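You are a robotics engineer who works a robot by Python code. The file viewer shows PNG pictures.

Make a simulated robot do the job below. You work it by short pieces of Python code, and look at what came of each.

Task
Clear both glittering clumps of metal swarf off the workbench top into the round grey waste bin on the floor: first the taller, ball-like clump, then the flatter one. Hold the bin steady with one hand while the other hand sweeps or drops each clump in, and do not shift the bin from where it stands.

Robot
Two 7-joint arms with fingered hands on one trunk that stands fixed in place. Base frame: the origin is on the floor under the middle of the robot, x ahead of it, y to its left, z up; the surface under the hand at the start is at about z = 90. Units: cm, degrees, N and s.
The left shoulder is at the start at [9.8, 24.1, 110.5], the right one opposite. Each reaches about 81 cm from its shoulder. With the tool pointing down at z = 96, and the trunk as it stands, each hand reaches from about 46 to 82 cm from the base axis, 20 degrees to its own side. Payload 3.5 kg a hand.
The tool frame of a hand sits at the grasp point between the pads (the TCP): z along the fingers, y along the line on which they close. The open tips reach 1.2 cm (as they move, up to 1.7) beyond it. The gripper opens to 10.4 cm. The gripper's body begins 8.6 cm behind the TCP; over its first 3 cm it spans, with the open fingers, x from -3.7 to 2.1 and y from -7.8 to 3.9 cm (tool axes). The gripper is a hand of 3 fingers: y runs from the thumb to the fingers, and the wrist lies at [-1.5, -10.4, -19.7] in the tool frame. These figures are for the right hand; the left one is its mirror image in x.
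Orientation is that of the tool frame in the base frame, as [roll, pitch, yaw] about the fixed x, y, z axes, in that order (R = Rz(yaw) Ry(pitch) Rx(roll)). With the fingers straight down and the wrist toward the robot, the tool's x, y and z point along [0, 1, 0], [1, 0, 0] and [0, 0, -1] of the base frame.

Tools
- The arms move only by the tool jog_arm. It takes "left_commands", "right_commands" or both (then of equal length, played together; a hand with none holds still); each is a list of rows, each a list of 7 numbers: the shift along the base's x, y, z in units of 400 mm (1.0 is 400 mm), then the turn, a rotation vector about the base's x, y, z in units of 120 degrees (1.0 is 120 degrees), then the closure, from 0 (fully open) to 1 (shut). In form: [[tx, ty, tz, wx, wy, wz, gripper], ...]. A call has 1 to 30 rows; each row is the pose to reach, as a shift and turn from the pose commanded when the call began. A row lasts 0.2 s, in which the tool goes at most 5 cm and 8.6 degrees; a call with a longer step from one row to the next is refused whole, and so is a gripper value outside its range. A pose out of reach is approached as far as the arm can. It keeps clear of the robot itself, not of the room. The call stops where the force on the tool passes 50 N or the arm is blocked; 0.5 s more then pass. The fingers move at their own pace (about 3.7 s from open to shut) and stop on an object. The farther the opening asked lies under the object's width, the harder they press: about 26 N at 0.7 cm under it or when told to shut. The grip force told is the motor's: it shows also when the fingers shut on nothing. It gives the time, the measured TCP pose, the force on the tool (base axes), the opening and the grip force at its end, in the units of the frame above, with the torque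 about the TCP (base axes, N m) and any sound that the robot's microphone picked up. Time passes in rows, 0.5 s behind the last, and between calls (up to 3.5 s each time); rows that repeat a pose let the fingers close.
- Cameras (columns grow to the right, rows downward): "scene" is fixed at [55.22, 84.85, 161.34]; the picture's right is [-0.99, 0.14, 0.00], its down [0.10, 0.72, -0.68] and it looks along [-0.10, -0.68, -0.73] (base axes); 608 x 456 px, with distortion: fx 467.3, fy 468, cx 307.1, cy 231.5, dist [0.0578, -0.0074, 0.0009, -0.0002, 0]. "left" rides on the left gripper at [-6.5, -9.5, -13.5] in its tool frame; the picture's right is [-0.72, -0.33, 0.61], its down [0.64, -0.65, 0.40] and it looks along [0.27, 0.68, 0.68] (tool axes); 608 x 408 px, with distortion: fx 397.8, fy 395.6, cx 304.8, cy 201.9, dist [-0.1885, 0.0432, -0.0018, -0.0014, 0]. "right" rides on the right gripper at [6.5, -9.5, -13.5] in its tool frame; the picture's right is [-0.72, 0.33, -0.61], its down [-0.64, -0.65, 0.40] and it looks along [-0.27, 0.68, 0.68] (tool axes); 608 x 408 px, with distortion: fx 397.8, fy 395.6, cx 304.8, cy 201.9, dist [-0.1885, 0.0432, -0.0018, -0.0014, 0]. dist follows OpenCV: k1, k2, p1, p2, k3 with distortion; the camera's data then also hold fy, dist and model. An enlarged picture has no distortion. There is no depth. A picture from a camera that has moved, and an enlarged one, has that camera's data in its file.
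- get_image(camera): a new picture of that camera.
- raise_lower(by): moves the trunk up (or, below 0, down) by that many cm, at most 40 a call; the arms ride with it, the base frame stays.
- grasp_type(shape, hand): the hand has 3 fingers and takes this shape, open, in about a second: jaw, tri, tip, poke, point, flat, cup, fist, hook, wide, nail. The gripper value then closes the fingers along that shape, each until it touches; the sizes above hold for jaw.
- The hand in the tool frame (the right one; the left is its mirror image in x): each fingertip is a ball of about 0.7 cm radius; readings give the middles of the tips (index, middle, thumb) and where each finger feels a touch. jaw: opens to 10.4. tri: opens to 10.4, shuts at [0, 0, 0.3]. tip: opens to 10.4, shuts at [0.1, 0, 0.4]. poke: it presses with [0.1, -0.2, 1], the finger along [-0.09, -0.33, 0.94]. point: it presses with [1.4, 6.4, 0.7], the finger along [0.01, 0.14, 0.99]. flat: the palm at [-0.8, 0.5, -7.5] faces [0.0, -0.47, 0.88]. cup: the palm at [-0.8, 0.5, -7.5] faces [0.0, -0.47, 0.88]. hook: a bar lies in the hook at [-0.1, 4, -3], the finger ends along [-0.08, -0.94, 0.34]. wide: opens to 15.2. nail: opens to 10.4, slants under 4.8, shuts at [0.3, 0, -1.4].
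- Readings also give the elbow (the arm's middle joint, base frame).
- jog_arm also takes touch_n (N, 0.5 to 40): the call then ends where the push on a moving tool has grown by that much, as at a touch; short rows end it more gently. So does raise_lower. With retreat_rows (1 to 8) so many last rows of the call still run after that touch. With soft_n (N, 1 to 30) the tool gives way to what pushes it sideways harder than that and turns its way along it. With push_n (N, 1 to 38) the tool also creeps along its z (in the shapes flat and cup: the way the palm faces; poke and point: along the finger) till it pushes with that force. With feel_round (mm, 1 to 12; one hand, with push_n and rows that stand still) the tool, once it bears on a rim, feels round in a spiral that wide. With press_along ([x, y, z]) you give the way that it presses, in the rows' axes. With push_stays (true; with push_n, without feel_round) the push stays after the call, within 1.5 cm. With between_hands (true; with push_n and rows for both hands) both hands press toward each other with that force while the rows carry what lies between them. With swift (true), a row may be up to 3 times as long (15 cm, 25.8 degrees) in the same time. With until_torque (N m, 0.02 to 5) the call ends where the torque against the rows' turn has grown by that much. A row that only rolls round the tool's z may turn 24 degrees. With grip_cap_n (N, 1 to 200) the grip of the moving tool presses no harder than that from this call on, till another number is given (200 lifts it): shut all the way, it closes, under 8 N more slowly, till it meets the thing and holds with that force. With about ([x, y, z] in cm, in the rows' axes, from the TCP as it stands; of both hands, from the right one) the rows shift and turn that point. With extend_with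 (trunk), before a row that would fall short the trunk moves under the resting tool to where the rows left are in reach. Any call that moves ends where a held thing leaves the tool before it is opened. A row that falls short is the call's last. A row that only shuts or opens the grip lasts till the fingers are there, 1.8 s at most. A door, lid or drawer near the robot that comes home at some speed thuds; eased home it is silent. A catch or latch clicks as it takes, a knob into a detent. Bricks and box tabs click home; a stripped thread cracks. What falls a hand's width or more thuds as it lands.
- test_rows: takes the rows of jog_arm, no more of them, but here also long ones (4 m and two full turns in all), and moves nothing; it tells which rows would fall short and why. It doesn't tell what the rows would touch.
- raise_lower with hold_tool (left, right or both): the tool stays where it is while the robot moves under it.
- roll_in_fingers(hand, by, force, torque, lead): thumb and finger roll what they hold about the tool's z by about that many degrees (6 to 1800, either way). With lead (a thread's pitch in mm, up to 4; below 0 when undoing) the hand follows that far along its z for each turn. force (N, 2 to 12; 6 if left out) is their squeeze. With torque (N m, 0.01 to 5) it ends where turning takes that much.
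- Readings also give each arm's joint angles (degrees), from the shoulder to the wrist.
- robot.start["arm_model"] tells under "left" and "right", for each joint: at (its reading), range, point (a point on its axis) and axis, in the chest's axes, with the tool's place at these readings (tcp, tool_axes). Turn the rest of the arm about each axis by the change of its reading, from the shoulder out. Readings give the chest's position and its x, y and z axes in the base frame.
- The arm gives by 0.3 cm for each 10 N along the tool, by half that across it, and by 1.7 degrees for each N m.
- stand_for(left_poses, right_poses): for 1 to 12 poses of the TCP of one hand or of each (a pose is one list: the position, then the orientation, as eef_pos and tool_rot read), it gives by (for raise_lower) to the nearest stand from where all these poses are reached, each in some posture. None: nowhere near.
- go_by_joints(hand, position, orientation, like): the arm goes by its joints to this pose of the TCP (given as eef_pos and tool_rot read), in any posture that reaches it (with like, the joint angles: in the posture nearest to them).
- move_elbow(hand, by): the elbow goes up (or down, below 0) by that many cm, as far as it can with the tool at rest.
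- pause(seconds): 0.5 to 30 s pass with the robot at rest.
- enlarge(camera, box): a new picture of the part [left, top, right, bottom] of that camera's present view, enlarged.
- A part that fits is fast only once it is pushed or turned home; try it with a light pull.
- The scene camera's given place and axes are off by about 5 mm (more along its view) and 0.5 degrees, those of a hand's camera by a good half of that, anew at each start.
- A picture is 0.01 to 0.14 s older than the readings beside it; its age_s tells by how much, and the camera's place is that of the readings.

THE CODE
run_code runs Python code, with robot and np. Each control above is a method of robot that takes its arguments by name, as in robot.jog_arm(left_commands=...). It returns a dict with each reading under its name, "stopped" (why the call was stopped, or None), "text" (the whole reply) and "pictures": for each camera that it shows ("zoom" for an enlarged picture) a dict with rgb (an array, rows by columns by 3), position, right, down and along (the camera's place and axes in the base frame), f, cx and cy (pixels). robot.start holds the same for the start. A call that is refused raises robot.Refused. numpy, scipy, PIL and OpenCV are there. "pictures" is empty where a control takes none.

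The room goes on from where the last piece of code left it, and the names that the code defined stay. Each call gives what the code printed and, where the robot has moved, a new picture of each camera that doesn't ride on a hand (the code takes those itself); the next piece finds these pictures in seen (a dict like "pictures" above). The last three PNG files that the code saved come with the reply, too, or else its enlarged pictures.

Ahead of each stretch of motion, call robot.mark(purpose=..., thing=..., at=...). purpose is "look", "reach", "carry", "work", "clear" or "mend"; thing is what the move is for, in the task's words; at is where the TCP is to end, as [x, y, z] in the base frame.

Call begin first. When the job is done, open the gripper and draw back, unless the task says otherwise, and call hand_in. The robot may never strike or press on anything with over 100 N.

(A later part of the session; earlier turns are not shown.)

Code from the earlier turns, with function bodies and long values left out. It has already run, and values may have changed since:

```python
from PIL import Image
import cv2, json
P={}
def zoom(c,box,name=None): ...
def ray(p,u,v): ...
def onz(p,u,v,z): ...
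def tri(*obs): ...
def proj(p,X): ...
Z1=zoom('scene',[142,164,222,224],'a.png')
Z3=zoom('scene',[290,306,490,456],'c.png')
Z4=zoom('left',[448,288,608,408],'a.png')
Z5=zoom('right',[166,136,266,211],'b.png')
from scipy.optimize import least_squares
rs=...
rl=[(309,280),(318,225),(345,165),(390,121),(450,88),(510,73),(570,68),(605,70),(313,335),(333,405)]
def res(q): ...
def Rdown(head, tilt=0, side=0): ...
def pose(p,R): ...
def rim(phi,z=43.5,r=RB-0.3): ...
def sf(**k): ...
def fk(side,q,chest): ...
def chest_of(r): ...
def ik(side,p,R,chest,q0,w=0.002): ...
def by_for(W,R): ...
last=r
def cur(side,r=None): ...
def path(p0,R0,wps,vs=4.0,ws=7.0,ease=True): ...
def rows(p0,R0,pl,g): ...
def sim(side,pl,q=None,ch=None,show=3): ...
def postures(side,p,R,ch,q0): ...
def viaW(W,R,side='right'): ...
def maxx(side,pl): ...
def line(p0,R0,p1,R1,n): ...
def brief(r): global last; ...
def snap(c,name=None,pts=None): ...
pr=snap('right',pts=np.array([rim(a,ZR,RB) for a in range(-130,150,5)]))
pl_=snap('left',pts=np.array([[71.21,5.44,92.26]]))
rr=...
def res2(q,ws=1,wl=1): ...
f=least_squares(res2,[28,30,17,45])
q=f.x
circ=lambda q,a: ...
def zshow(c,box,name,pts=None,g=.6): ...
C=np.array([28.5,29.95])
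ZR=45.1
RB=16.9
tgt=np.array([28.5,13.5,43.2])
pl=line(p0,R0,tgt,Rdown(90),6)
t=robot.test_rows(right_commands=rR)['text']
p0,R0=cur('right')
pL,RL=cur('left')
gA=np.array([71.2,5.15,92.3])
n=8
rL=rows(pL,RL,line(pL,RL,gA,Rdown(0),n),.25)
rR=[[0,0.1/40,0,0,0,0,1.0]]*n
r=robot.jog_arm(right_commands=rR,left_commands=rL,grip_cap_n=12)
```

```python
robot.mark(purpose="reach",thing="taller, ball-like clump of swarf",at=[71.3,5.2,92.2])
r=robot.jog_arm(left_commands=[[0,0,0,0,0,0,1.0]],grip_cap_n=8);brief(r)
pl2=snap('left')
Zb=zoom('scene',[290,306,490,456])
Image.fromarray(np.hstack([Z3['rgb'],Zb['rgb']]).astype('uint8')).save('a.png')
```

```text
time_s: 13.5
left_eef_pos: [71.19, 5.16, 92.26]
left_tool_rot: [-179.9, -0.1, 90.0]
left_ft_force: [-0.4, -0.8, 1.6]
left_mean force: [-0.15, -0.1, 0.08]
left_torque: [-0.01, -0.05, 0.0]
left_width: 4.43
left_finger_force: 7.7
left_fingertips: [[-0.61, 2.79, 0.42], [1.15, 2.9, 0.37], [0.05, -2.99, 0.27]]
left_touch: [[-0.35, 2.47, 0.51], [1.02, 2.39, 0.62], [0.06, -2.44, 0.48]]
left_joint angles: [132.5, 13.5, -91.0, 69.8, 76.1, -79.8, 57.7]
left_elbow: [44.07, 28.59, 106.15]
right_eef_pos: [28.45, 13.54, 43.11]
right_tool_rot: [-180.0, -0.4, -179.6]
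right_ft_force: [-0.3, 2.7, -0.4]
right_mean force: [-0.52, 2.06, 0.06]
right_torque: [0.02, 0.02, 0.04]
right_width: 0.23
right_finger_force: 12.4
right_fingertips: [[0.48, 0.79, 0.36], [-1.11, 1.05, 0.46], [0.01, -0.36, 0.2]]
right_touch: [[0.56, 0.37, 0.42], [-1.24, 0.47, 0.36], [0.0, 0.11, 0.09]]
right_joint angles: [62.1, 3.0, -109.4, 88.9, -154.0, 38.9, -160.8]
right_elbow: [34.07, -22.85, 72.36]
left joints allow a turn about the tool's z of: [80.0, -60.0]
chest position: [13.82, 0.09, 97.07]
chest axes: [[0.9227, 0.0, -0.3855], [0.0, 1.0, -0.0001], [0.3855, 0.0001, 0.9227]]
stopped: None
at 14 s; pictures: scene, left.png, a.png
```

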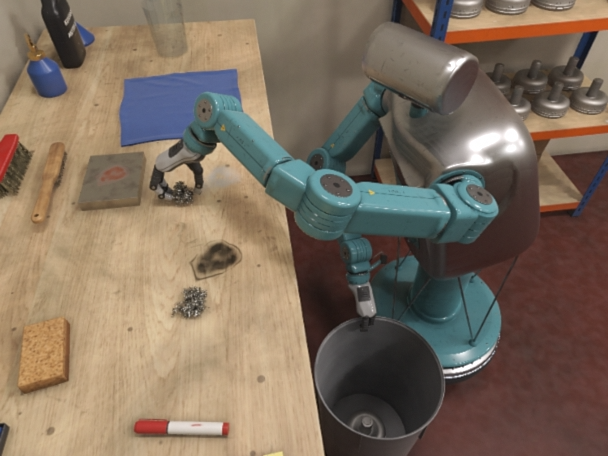

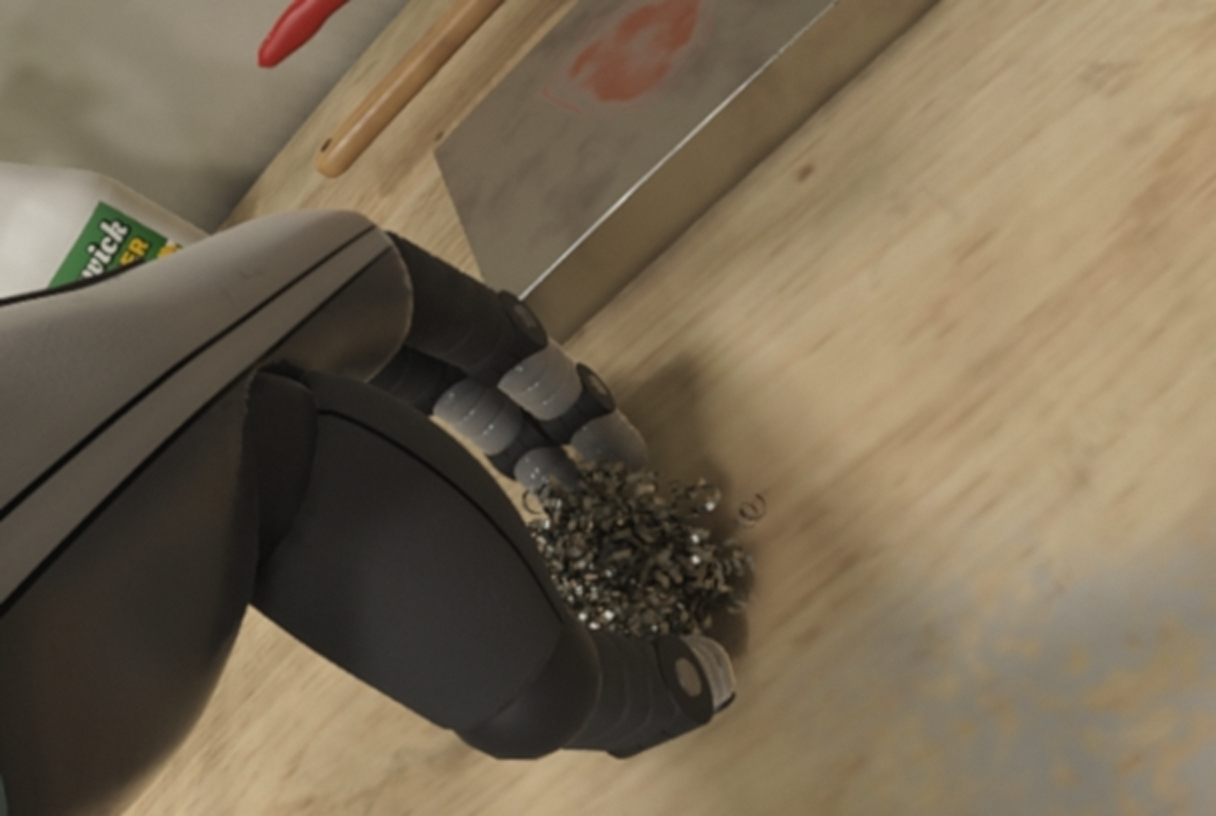

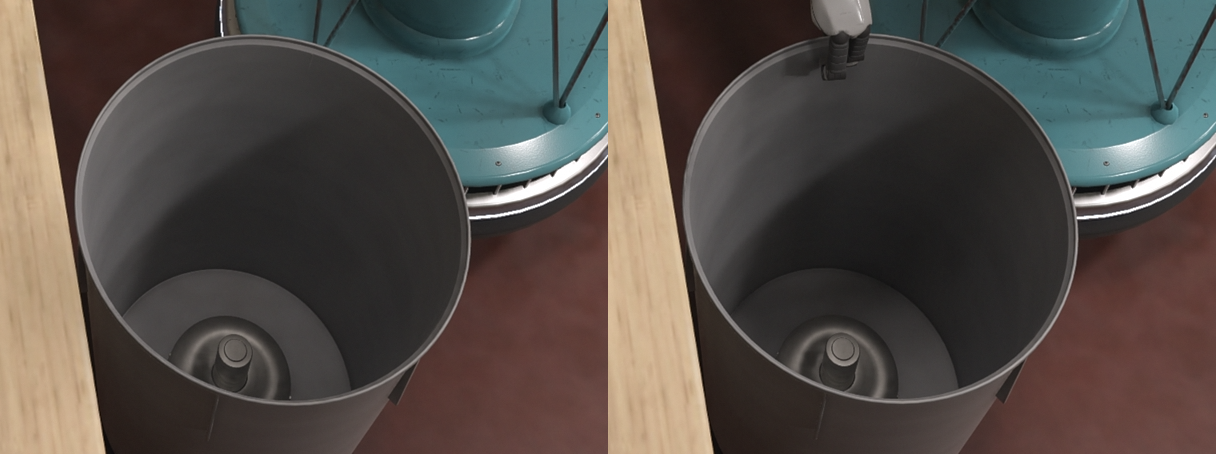

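```python
pL,RL=cur('left')
for hd,D in [(-45,[32,34,46]),(-60,[32,34,46]),(-30,[33,34,46]),(-45,[33,26,45])]:
    wps=[(pL+[-1,1,6],Rdown(0)),([53,27,101],Rdown(hd*.4)),([38.5,38,94],Rdown(hd*.9)),([36,39,76],Rdown(hd)),([34,36,60],Rdown(hd)),(D,Rdown(hd))]
    pc=path(pL,RL,wps,vs=4.3)
    print(hd,len(pc),maxx('left',pc[6:]));sim('left',pc,show=4)
    print(robot.test_rows(left_commands=rows(pL,RL,pc,1))['text'])
```

```text
-45 26 45.25694837107737
0 [71.  5. 94.] [134.  13. -90.  68.  77. -81.  56.] el [ 44.  28. 107.] wr [ 61.   7. 114.] 0.0
4 [ 63.  15. 100.] [141.  35. -84.  91.  85. -88.  51.] el [ 39.  39. 109.] wr [ 53.  18. 120.] 0.0
8 [ 52.  28. 101.] [143.  65. -76. 112.  99. -91.  31.] el [ 28.  50. 105.] wr [ 43.  33. 121.] 0.0
12 [40. 37. 96.] [144.  98. -74. 123. 119. -93.  -3.] el [14. 54. 96.] wr [ 32.  45. 115.] 0.0
16 [36. 39. 79.] [138. 122. -98. 135. 108. -76. -29.] el [ 4. 51. 90.] wr [30. 47. 99.] 0.0
20 [34. 37. 63.] [ 135.  127. -135.  134.   85.  -51.  -41.] el [ 1. 49. 88.] wr [28. 45. 83.] 0.0
24 [32. 34. 47.] [  91.   83. -143.  115.  110.   14.  -59.] el [20. 54. 92.] wr [26. 43. 67.] 0.0
25 [32. 34. 46.] [  88.   79. -143.  113.  107.   18.  -55.] el [21. 53. 91.] wr [26. 42. 66.] 0.0
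left hand would fall short: row 24 (row 24: joint 3 at its end (1 is at the shoulder); short by 1.7 cm and 0.0 degrees; another posture of the arm reaches the last pose; with extend_with the robot looks for a place from which the rows are in reach)
left fingertips at the last pose, as now bent (base frame): [[33.6, 31.6, 45.6], [34.9, 32.8, 45.6], [30.0, 36.1, 45.7]]
-60 26 44.35938258849038
0 [71.  5. 94.] [134.  13. -90.  68.  77. -81.  56.] el [ 44.  28. 107.] wr [ 61.   7. 114.] 0.0
4 [ 63.  15. 100.] [141.  35. -84.  91.  86. -87.  49.] el [ 39.  39. 109.] wr [ 53.  18. 120.] 0.0
8 [ 52.  28. 101.] [142.  66. -75. 110. 102. -90.  24.] el [ 28.  51. 104.] wr [ 43.  34. 121.] 0.0
12 [40. 37. 96.] [140.  96. -74. 118. 125. -94. -17.] el [15. 54. 97.] wr [ 34.  46. 115.] 0.0
16 [36. 39. 79.] [133. 117. -97. 130. 116. -78. -45.] el [ 6. 52. 92.] wr [32. 49. 99.] 0.0
20 [34. 37. 63.] [ 128.  118. -131.  129.   98.  -50.  -58.] el [ 4. 52. 91.] wr [30. 46. 83.] 0.0
24 [32. 34. 47.] [  57.   85. -102.  112.  164.   -5. -126.] el [18. 54. 91.] wr [28. 44. 67.] 0.0
25 [32. 34. 46.] [  44.   82.  -89.  109.  164.   -5. -127.] el [18. 54. 90.] wr [28. 44. 66.] 0.0
every row is in reach
left fingertips at the last pose, as now bent (base frame): [[33.0, 31.3, 45.6], [34.5, 32.1, 45.6], [30.6, 36.6, 45.7]]
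-30 26 45.733889869705024
0 [71.  5. 94.] [134.  13. -90.  68.  77. -81.  56.] el [ 44.  28. 107.] wr [ 61.   7. 114.] 0.0
4 [ 63.  15. 100.] [141.  34. -85.  91.  85. -89.  53.] el [ 39.  39. 109.] wr [ 53.  17. 120.] 0.0
8 [ 52.  28. 101.] [145.  65. -77. 113.  97. -93.  39.] el [ 28.  50. 105.] wr [ 42.  32. 121.] 0.0
12 [40. 37. 96.] [147.  98. -74. 127. 113. -94.  11.] el [14. 54. 96.] wr [ 31.  43. 115.] 0.0
16 [36. 39. 79.] [141. 125. -99. 141.  99. -76. -12.] el [ 3. 50. 89.] wr [28. 45. 99.] 0.0
20 [34. 37. 63.] [ 139.  136. -137.  139.   71.  -53.  -23.] el [-2. 46. 85.] wr [26. 43. 83.] 0.0
24 [33. 34. 47.] [ 147.  147. -147.  122.   77.  -52.  -50.] el [-3. 42. 81.] wr [23. 47. 73.] 8.2
25 [33. 34. 46.] [ 147.  147. -147.  120.   79.  -52.  -53.] el [-3. 42. 81.] wr [23. 47. 72.] 9.4
every row is in reach
left fingertips at the last pose, as now bent (base frame): [[35.2, 32.1, 45.6], [36.1, 33.5, 45.6], [30.5, 35.5, 45.7]]
-45 27 45.288994863727964
0 [71.  5. 94.] [134.  13. -90.  68.  77. -81.  56.] el [ 44.  28. 107.] wr [ 61.   7. 114.] 0.0
4 [ 63.  15. 100.] [141.  35. -84.  91.  85. -88.  51.] el [ 39.  39. 109.] wr [ 53.  18. 120.] 0.0
8 [ 52.  28. 101.] [143.  65. -76. 111.  99. -91.  32.] el [ 28.  50. 105.] wr [ 43.  33. 121.] 0.0
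12 [40. 37. 96.] [144.  98. -74. 123. 119. -93.  -3.] el [14. 54. 96.] wr [ 32.  45. 115.] 0.0
16 [36. 39. 79.] [138. 121. -98. 135. 109. -76. -29.] el [ 4. 51. 90.] wr [30. 47. 99.] 0.0
20 [34. 37. 63.] [ 135.  128. -134.  134.   86.  -51.  -41.] el [ 1. 49. 88.] wr [28. 45. 83.] 0.0
24 [33. 29. 48.] [  82.   79. -131.  122.  -37.  -20.   90.] el [22. 53. 90.] wr [27. 37. 68.] 0.0
26 [33. 26. 45.] [  75.   69. -129.  118.  -40.  -27.   95.] el [25. 51. 87.] wr [27. 34. 65.] 0.0
every row is in reach
left fingertips at the last pose, as now bent (base frame): [[34.6, 23.6, 44.6], [35.9, 24.8, 44.6], [31.0, 28.1, 44.7]]
at 14 s; pictures: scene
```

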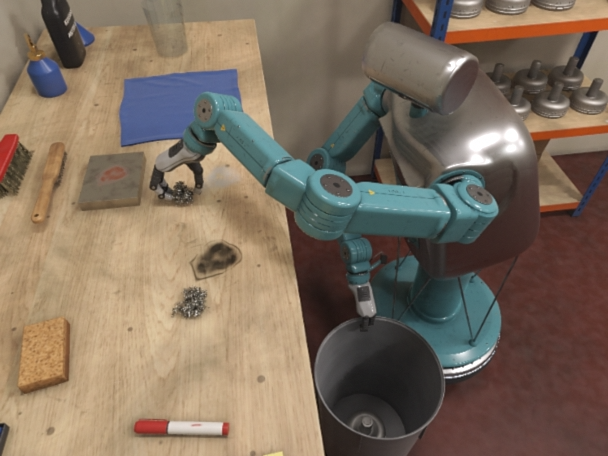

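```python
def simq(side,pl,q=None):
    q=np.array(last[side+'_joint angles'] if q is None else q);Q=[q];E=0
    for p,R in pl:
        q,e=ik(side,p,R,chest_of(last),q);Q.append(q);E=max(E,e)
    return np.array(Q),E
VL=lambda W,R:viaW(W,R,'left')
cands={}
for nm,(wy,hd,he,te,D) in dict(a=(31,-65,-45,0,[34,31,48]),b=(31,-65,-30,0,[34,31,48]),c=(31,-65,-65,-15,[33,31,47]),d=(34,-60,-50,-15,[33,31,47]),e=(28,-65,-50,-15,[33,30,47]),f=(31,-45,-40,-20,[33,30,47])).items():
    tm=te if nm!='f' else -20
    wps=[(pL+[-1,1,6],Rdown(0)),VL([45,wy-5,121],Rdown(hd*.5,tm*.3,-3)),VL([39.5,wy,113],Rdown(hd*.9,tm*.7,-7)),VL([39.5,wy+1,96],Rdown(hd,tm,-7)),(D,Rdown(he,te))]
    pc=path(pL,RL,wps,vs=4.3);Q,E=simq('left',pc);cands[nm]=pc
    print(nm,len(pc),round(maxx('left',pc[6:]),1),'E',round(E,2),'travel',np.abs(np.diff(Q,axis=0)).sum(0).round(0),'step',np.abs(np.diff(Q,axis=0)).max().round(0),'\n  min',Q.min(0).round(0),'max',Q.max(0).round(0),'end',Q[-1].round(0))
    print('  ',robot.test_rows(left_commands=rows(pL,RL,pc,1))['text'].split('\n')[0])
```

```text
a 24 47.5 E 0.0 travel [111.  80.  89. 101. 184.  82. 151.] step 29.0 
  min [  37.   12. -107.   66.  -18.  -86.  -13.] max [140.  87. -67. 141. 121. -11.  66.] end [ 37.  82. -81. 119. -18. -12.  66.]
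   every row is in reach
b 24 47.5 E 0.0 travel [ 98.  83.  68.  98. 198.  81. 172.] step 30.0 
  min [  50.   12. -105.   66.  -33.  -86.  -11.] max [140.  88. -67. 141. 121. -20.  92.] end [ 50.  81. -99. 122. -33. -27.  92.]
   every row is in reach
c 24 48.0 E 0.0 travel [ 76.  83.  64. 101. 128.  76.  79.] step 10.0 
  min [  72.   12. -110.   66.   41.  -91.  -10.] max [140.  85. -69. 141. 122. -26.  58.] end [  72.   76. -110.  119.   41.  -26.    0.]
   every row is in reach
d 24 49.3 E 0.0 travel [ 78.  91.  65.  94. 144.  76. 108.] step 14.0 
  min [  70.   12. -113.   66.   24.  -92.  -11.] max [140.  90. -71. 139. 122. -28.  58.] end [  70.   77. -110.  121.   24.  -28.   29.]
   every row is in reach
e 24 47.4 E 0.0 travel [ 83.  74.  62. 102. 140.  69.  86.] step 12.0 
  min [  65.   12. -106.   66.   24.  -89.   -0.] max [140.  81. -68. 143. 120. -30.  58.] end [  65.   76. -105.  122.   24.  -30.   29.]
   every row is in reach
f 23 49.6 E 0.0 travel [ 78.  85.  58.  98. 134.  68.  72.] step 12.0 
  min [  73.   12. -113.   66.   22.  -93.   15.] max [142.  85. -73. 141. 116. -38.  58.] end [  73.   73. -112.  123.   22.  -38.   43.]
   every row is in reach
at 14 s; pictures: scene
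```

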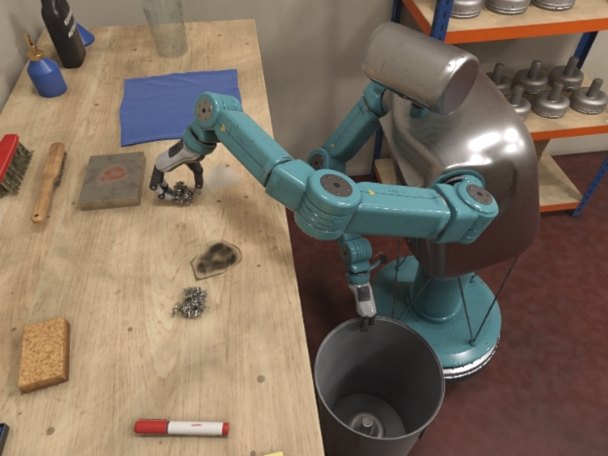

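```python
def clear(side,pl):
    sg=1 if side=='right' else -1
    box=np.array([[sg*x,y,z] for x in(-2.8,2.4) for y in(-5.5,6) for z in(-8.6,1.2)]+[[sg*x,y,-11] for x in(-3.7,2.1) for y in(-7.8,3.9)]+[[x,0,2.3] for x in(-3.6,3.6)]+[[-1.5*sg,-10.4,-19.7]])
    rad=np.zeros(len(box));rad[-1]=5.5
    o=[]
    for p,R in pl:
        X=p+R.apply(box);o.append((np.hypot(np.maximum(49.5-X[:,0],0),np.maximum(X[:,2]-90.1,0))-rad).min())
    return np.array(o)
W1=VL([46,24,123],Rdown(-28,-4,-3));W2=VL([39,29.5,117],Rdown(-55,-10,-7));W3=VL([39.2,30.5,96],Rdown(-65,-15,-7))
DA=np.array([34,26.5,46]);RD=Rdown(-58,-15)
pc=path(pL,RL,[(pL+[-1,1,6],Rdown(0)),W1,W2,W3,(DA,RD)],vs=4.0);Q,E=simq('left',pc)
print(len(pc),clear('left',pc).round(1));sim('left',pc,show=2)
rL=rows(pL,RL,pc,1);print(robot.test_rows(left_commands=rL)['text'])
```

```text
26 [ 1.4  4.5  7.2  8.4  9.1  9.7 10.  10.1  9.5  8.4  6.7  5.6  5.2  5.8
  4.2  3.8  4.2  4.6  5.1  5.6  6.2  6.8  7.4  8.1  8.6  8.9]
0 [71.  5. 94.] [134.  13. -90.  68.  77. -81.  56.] el [ 44.  28. 107.] wr [ 61.   7. 114.] 0.0
2 [ 69.   7. 100.] [139.  17. -87.  70.  81. -86.  53.] el [ 42.  30. 110.] wr [ 58.   9. 119.] 0.0
4 [ 63.  12. 102.] [141.  30. -82.  87.  88. -89.  48.] el [ 40.  37. 110.] wr [ 53.  16. 122.] 0.0
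6 [ 56.  16. 103.] [142.  43. -76.  99.  98. -91.  40.] el [ 36.  43. 109.] wr [ 48.  22. 123.] 0.0
8 [ 49.  19. 102.] [141.  53. -71. 109. 110. -93.  31.] el [ 33.  47. 107.] wr [ 44.  26. 123.] 0.0
10 [42. 21. 99.] [138.  62. -67. 120. 121. -92.  23.] el [ 30.  50. 104.] wr [ 40.  29. 120.] 0.0
12 [39. 22. 93.] [130.  71. -69. 130. 123. -87.  12.] el [ 27.  52. 101.] wr [ 39.  30. 114.] 0.0
14 [39. 23. 85.] [121.  77. -75. 137. 115. -80.   4.] el [25. 53. 98.] wr [ 40.  30. 106.] 0.0
16 [38. 24. 77.] [111.  80. -83. 141. 102. -72.  -1.] el [24. 53. 96.] wr [39. 30. 98.] 0.0
18 [37. 25. 69.] [101.  82. -92. 142.  85. -62.  -3.] el [23. 54. 95.] wr [38. 31. 91.] 0.0
20 [36. 25. 62.] [  90.   80. -100.  139.   68.  -52.   -1.] el [23. 53. 93.] wr [37. 31. 83.] 0.0
22 [35. 26. 54.] [  79.   75. -105.  131.   49.  -42.    7.] el [24. 53. 90.] wr [35. 31. 76.] 0.0
24 [34. 26. 47.] [  68.   70. -105.  122.   32.  -35.   18.] el [24. 51. 87.] wr [33. 32. 69.] 0.0
25 [34. 26. 46.] [  65.   69. -104.  120.   28.  -33.   21.] el [24. 51. 86.] wr [33. 32. 68.] 0.0
every row is in reach
left fingertips at the last pose, as now bent (base frame): [[34.9, 24.0, 44.9], [36.4, 24.8, 44.9], [32.5, 29.0, 46.5]]
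at 14 s; pictures: scene
```

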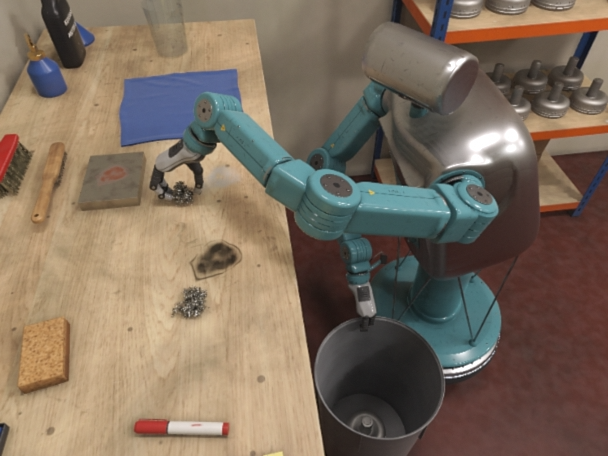

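```python
robot.mark(purpose="carry",thing="taller, ball-like clump of swarf",at=DA.tolist())
r=robot.jog_arm(left_commands=rL);brief(r)
pl3=snap('left')
```

```text
time_s: 19.1
left_eef_pos: [33.99, 26.51, 45.87]
left_tool_rot: [-165.1, 0.4, 32.2]
left_ft_force: [-0.2, 0.0, 0.2]
left_torque: [0.0, 0.0, 0.02]
left_width: 4.28
left_finger_force: 8.1
left_fingertips: [[-0.64, 2.61, 0.34], [1.11, 2.76, 0.34], [0.05, -2.99, 0.27]]
left_touch: [[-0.42, 2.24, 0.6], [1.05, 2.21, 0.57], [0.23, -2.53, 0.48]]
left_joint angles: [66.9, 69.2, -105.2, 120.5, 28.4, -33.0, 21.0]
left_elbow: [24.58, 51.26, 85.91]
right_eef_pos: [28.46, 13.51, 43.11]
right_tool_rot: [-180.0, -0.4, -179.6]
right_ft_force: [0.3, 0.6, -0.1]
right_torque: [0.01, 0.0, 0.05]
right_width: 0.24
right_finger_force: 11.7
right_fingertips: [[0.48, 0.79, 0.36], [-1.0, 1.03, 0.36], [-0.08, -0.54, 0.19]]
right_touch: [[0.45, 0.32, 0.51], [-1.23, 0.49, 0.44], [-0.06, -0.05, 0.14]]
right_joint angles: [62.4, 3.2, -109.2, 89.8, -154.2, 39.6, -160.6]
right_elbow: [34.41, -22.99, 71.82]
left joints allow a turn about the tool's z of: [230.0, -110.0]
chest position: [14.16, 0.05, 96.81]
chest axes: [[0.921, 0.0, -0.3894], [0.0, 1.0, -0.0001], [0.3894, 0.0, 0.921]]
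stopped: None
at 19 s; pictures: scene, left.png
```

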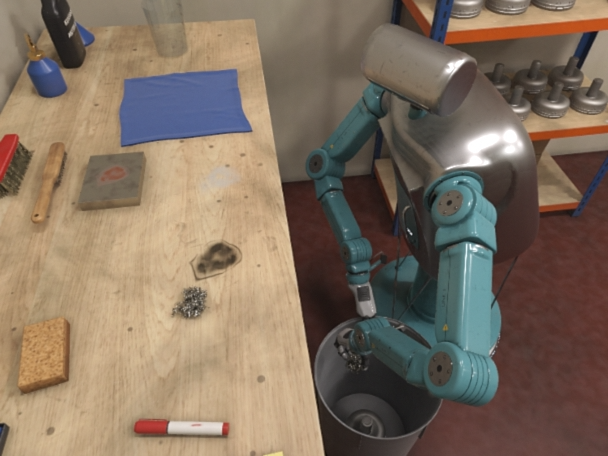

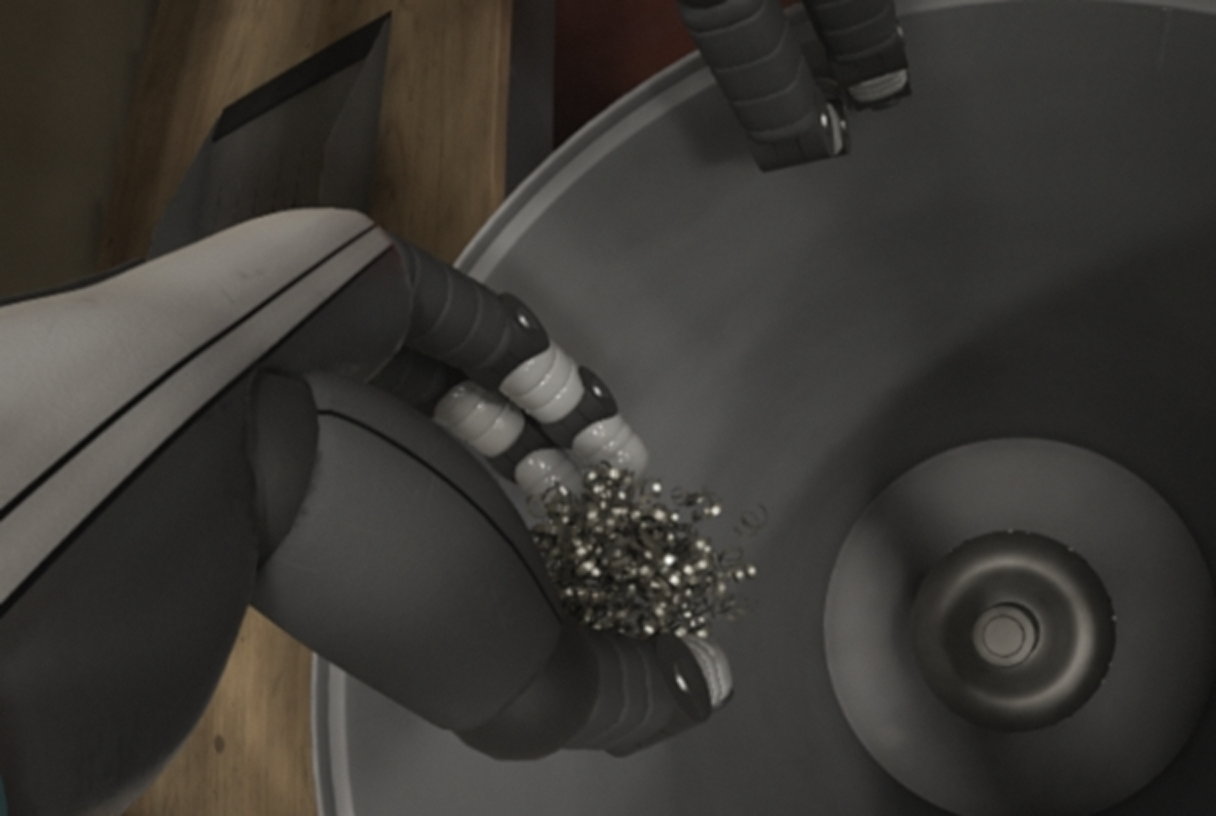

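```python
robot.mark(purpose="clear",thing="taller, ball-like clump of swarf",at=DA.tolist())
r=robot.jog_arm(left_commands=[[0,0,0,0,0,0,0.22]]);brief(r)
pl3=snap('left')
Z2b=zshow('scene',[150,273,230,333],'b.png',np.array([[x,y,91.2] for x in range(65,74) for y in range(29,39)]),g=1)
print(proj(Z2b,[[65,29,91.2],[73,38,91.2]])*2)
```

```text
time_s: 20.5
left_eef_pos: [34.01, 26.53, 45.92]
left_tool_rot: [-165.0, 0.3, 32.2]
left_ft_force: [-0.3, 0.6, -0.6]
left_mean force: [-0.03, 0.07, 0.09]
left_torque: [-0.03, 0.01, 0.01]
left_width: 7.94
left_finger_force: 0.1
left_fingertips: [[-0.58, 4.74, 0.44], [1.21, 4.77, 0.37], [-0.05, -4.73, 0.3]]
left_joint angles: [66.9, 69.2, -105.2, 120.6, 28.4, -33.0, 21.0]
left_elbow: [24.49, 51.5, 86.17]
right_eef_pos: [28.46, 13.51, 43.11]
right_tool_rot: [-180.0, -0.4, -179.6]
right_ft_force: [-1.6, -0.6, 0.6]
right_mean force: [-0.08, 0.02, 0.22]
right_torque: [0.02, 0.01, 0.01]
right_width: 0.24
right_finger_force: 12.4
right_fingertips: [[0.48, 0.79, 0.36], [-1.0, 1.03, 0.36], [-0.08, -0.54, 0.19]]
right_touch: [[0.46, 0.33, 0.46], [-1.19, 0.55, 0.37], [-0.04, 0.02, 0.16]]
right_joint angles: [62.4, 3.2, -109.2, 89.8, -154.2, 39.6, -160.6]
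right_elbow: [34.41, -22.99, 71.82]
left joints allow a turn about the tool's z of: [230.0, -110.0]
chest position: [14.16, 0.05, 96.81]
chest axes: [[0.921, 0.0, -0.3895], [0.0, 1.0, 0.0], [0.3895, 0.0, 0.921]]
heard: thud
stopped: None
[[952.92  82.29]
 [250.42 784.22]]
at 21 s; pictures: scene, left.png, b.png
```

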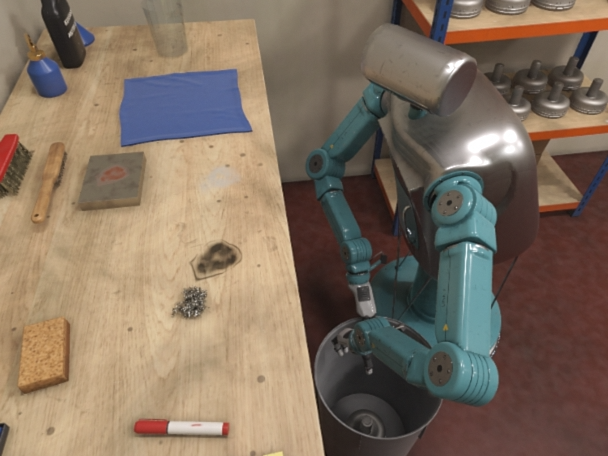

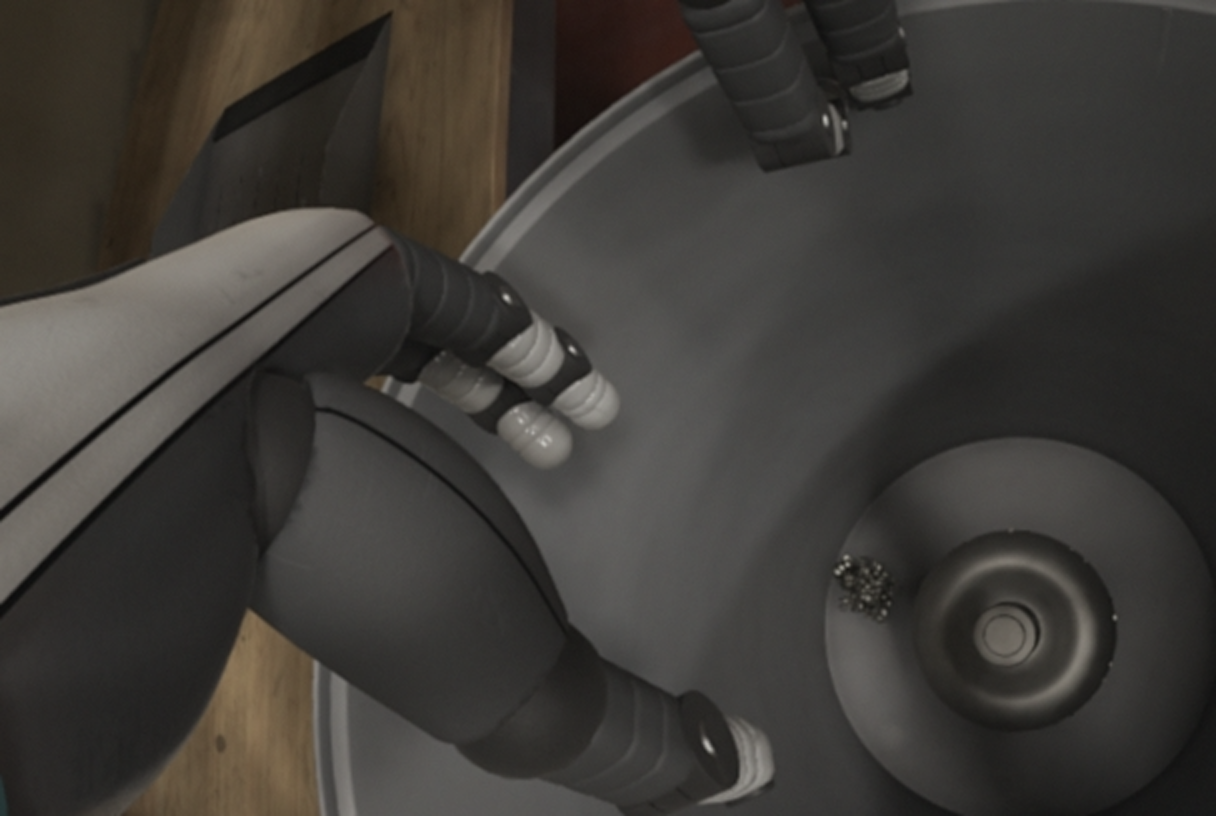

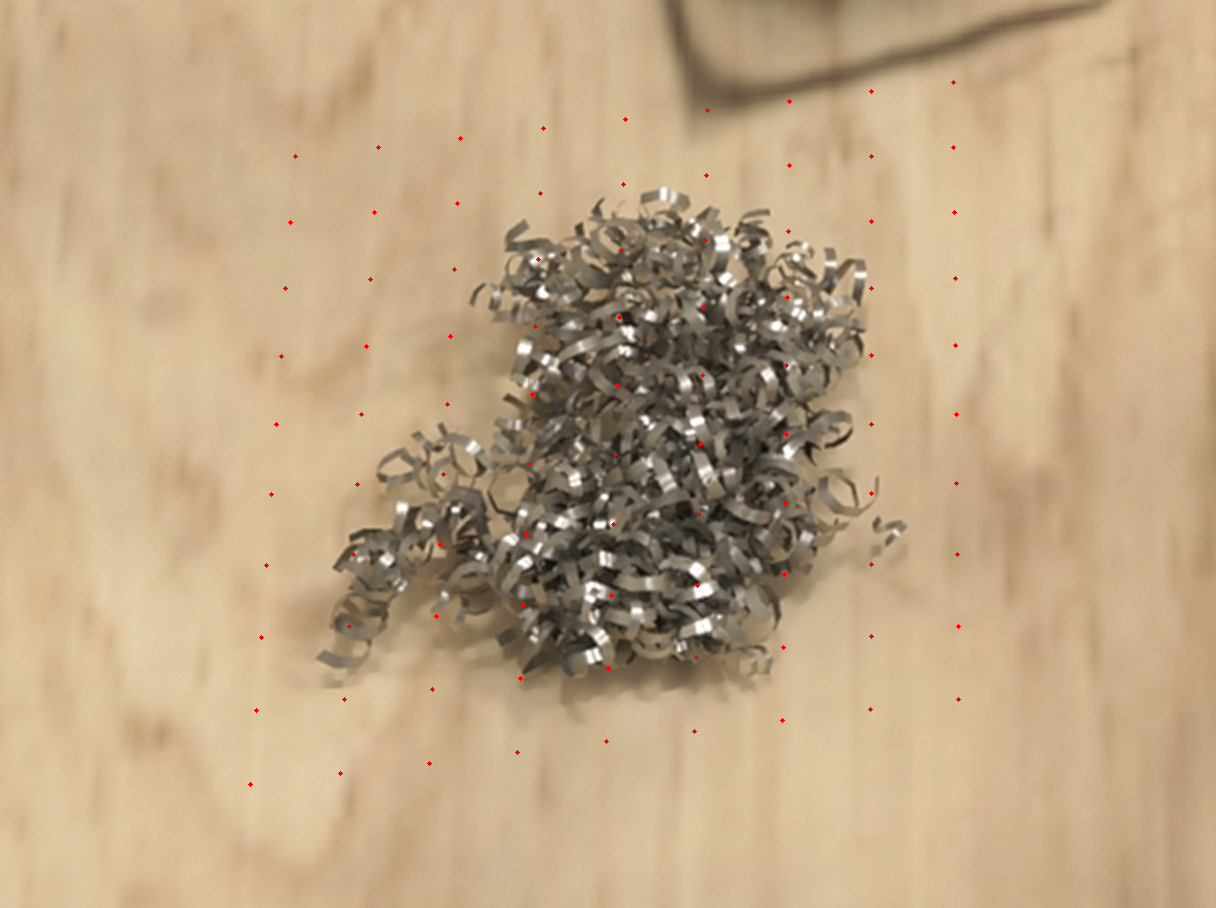

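```python
pL,RL=cur('left')
HB=np.array([69,33.3,96.5]);RBg=Rdown(-15)
W1b=(np.array([53,26,101.5]),Rdown(-32,-4,-3))
pc=path(pL,RL,[W3,W2,W1b,(HB+[-3,-1.2,3],Rdown(-17)),(HB,RBg)],vs=4.2)
cl=clear('left',pc);print(len(pc),cl.round(1));sim('left',pc,show=3)
rL=rows(pL,RL,pc,.22);t=robot.test_rows(left_commands=rL)['text'];print(t)
if t.startswith('every') and cl.min()>3.5:
    robot.mark(purpose="reach",thing="flatter clump of swarf",at=HB.tolist())
    r=robot.jog_arm(left_commands=rL);brief(r)
    pl4=snap('left',pts=np.array([[68.9,33.5,91.2]]))
    ZB=zshow('left',[260,230,460,370],'a.png',np.array([[68.9,33.5,91.2]]),g=.8)
```

```text
23 [8.5 7.9 7.2 6.6 6.  5.4 4.9 4.4 4.1 4.1 4.9 5.6 5.2 5.9 7.2 8.1 8.8 8.9
 8.6 8.  7.  5.2 4.1]
0 [34. 26. 48.] [  69.   71. -106.  123.   32.  -35.   18.] el [25. 52. 87.] wr [33. 32. 69.] 0.0
3 [36. 26. 59.] [  85.   79. -101.  137.   61.  -48.    1.] el [23. 53. 92.] wr [36. 31. 80.] 0.0
6 [37. 25. 71.] [101.  82. -88. 143.  89. -64.  -3.] el [23. 54. 95.] wr [39. 31. 92.] 0.0
9 [38. 23. 82.] [117.  78. -75. 140. 111. -78.   3.] el [25. 53. 97.] wr [ 39.  30. 104.] 0.0
12 [39. 22. 94.] [132.  69. -66. 128. 124. -89.  15.] el [ 28.  51. 101.] wr [ 39.  29. 115.] 0.0
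15 [ 48.  24. 101.] [138.  62. -68. 110. 113. -95.  20.] el [ 31.  49. 104.] wr [ 44.  32. 121.] 0.0
18 [ 59.  29. 101.] [136.  57. -73.  93.  97. -91.  16.] el [ 33.  48. 104.] wr [ 51.  35. 121.] 0.0
21 [68. 33. 98.] [132.  51. -77.  76.  88. -83.  11.] el [ 36.  46. 103.] wr [ 58.  37. 117.] 0.0
22 [69. 33. 96.] [130.  51. -77.  75.  88. -82.  10.] el [ 36.  46. 103.] wr [ 59.  37. 116.] 0.0
every row is in reach
left fingertips at the last pose, as now bent (base frame): [[73.5, 31.5, 96.2], [74.0, 33.1, 96.2], [64.4, 34.5, 96.3]]
time_s: 25.6
left_eef_pos: [69.12, 33.38, 96.57]
left_tool_rot: [180.0, -0.1, 75.0]
left_ft_force: [0.2, -0.2, 0.1]
left_torque: [0.02, 0.04, -0.02]
left_width: 7.9
left_finger_force: 0.1
left_fingertips: [[-0.58, 4.74, 0.44], [1.21, 4.77, 0.37], [-0.05, -4.73, 0.3]]
left_joint angles: [131.0, 50.6, -78.9, 74.1, 88.2, -80.8, 9.6]
left_elbow: [35.84, 45.89, 103.19]
right_eef_pos: [28.46, 13.51, 43.11]
right_tool_rot: [-180.0, -0.4, -179.6]
right_ft_force: [-0.4, 0.3, -0.2]
right_torque: [0.05, 0.0, 0.02]
right_width: 0.24
right_finger_force: 12.4
right_fingertips: [[0.58, 0.75, 0.4], [-1.0, 1.03, 0.36], [-0.08, -0.54, 0.19]]
right_touch: [[0.64, 0.35, 0.41], [-1.17, 0.53, 0.41], [0.07, -0.06, 0.1]]
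right_joint angles: [62.3, 3.1, -109.3, 89.4, -154.2, 39.3, -160.7]
right_elbow: [34.35, -22.9, 72.0]
left joints allow a turn about the tool's z of: [50.0, -120.0]
chest position: [13.98, -0.0, 96.95]
chest axes: [[0.9218, 0.0, -0.3876], [0.0, 1.0, 0.0], [0.3876, 0.0, 0.9218]]
stopped: None
at 26 s; pictures: scene, left.png, a.png
```

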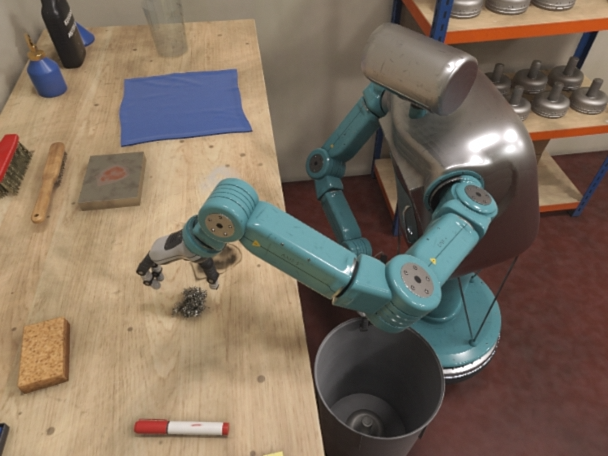

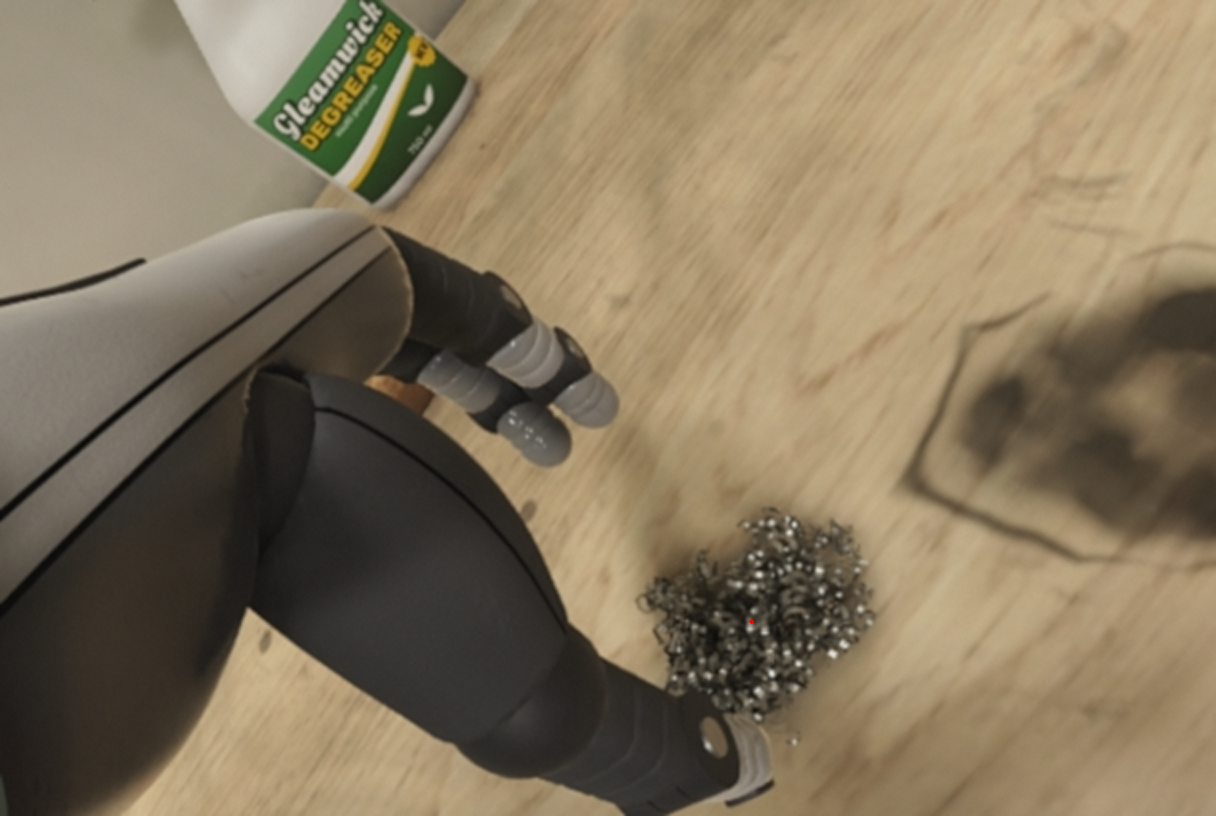

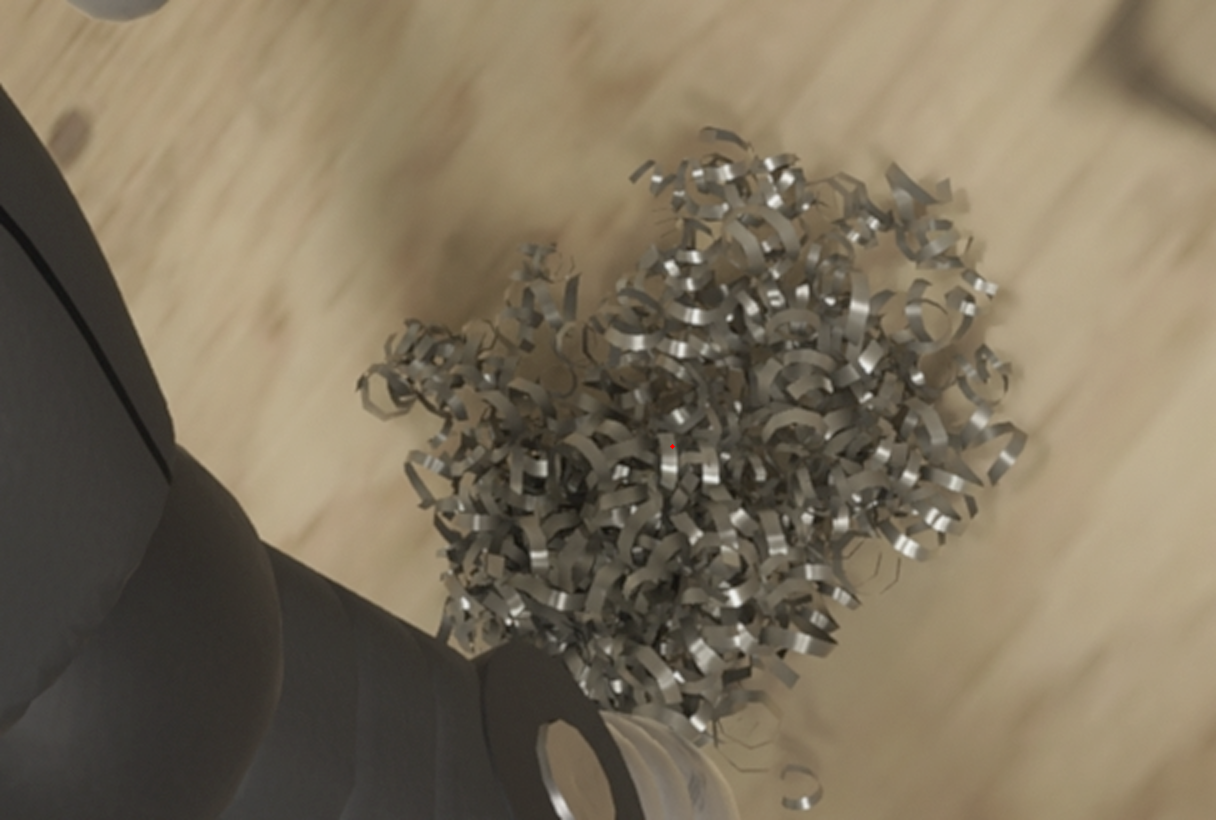

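```python
print('spot',tri((ZB,35,68.5),(P['scene'],130,329.3)),'spot2',tri((pl_,905/2,297/2),(pl2,805/2,172/2)))
pL,RL=cur('left');gB=np.array([68.9,33.3,91.6])
pl=line(pL,RL,gB,RBg,5)
robot.mark(purpose="reach",thing="flatter clump of swarf",at=gB.tolist())
r=robot.jog_arm(left_commands=rows(pL,RL,pl+[pl[-1]],[.22]*5+[1]),grip_cap_n=8);brief(r)
pl5=snap('left');Zs=zshow('scene',[140,255,250,337],'a.png',g=1)
```

```text
spot (array([79.53, 37.  , 90.05]), [0.17, 0.17]) spot2 (array([78.72, -3.48, 90.76]), [0.1, 0.1])
time_s: 28.6
left_eef_pos: [68.78, 33.23, 91.81]
left_tool_rot: [179.9, -0.1, 75.0]
left_ft_force: [0.2, -0.3, 3.8]
left_torque: [-0.02, -0.03, -0.03]
left_width: 5.52
left_finger_force: 4.7
left_fingertips: [[-0.55, 3.21, 0.38], [1.14, 3.69, 0.37], [-0.01, -3.64, 0.37]]
left_touch: [[-0.53, 2.94, 0.86], [0.67, 3.62, 1.1], [0.08, -3.13, 0.81]]
left_joint angles: [125.2, 54.5, -79.1, 81.2, 86.0, -75.6, 12.5]
left_elbow: [35.1, 47.51, 101.05]
right_eef_pos: [28.46, 13.51, 43.11]
right_tool_rot: [-180.0, -0.4, -179.6]
right_ft_force: [-0.2, 0.3, 0.3]
right_torque: [0.06, 0.01, -0.01]
right_width: 0.24
right_finger_force: 12.0
right_fingertips: [[0.58, 0.75, 0.4], [-1.0, 1.03, 0.36], [-0.08, -0.54, 0.19]]
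right_touch: [[0.58, 0.39, 0.45], [-1.13, 0.4, 0.47], [0.1, 0.04, 0.09]]
right_joint angles: [62.3, 3.1, -109.3, 89.3, -154.1, 39.3, -160.7]
right_elbow: [34.35, -22.9, 72.0]
left joints allow a turn about the tool's z of: [60.0, -130.0]
chest position: [13.96, -0.02, 96.95]
chest axes: [[0.9219, 0.0001, -0.3873], [0.0, 1.0, 0.0002], [0.3873, -0.0002, 0.9219]]
stopped: None
at 29 s; pictures: scene, left.png, a.png
```

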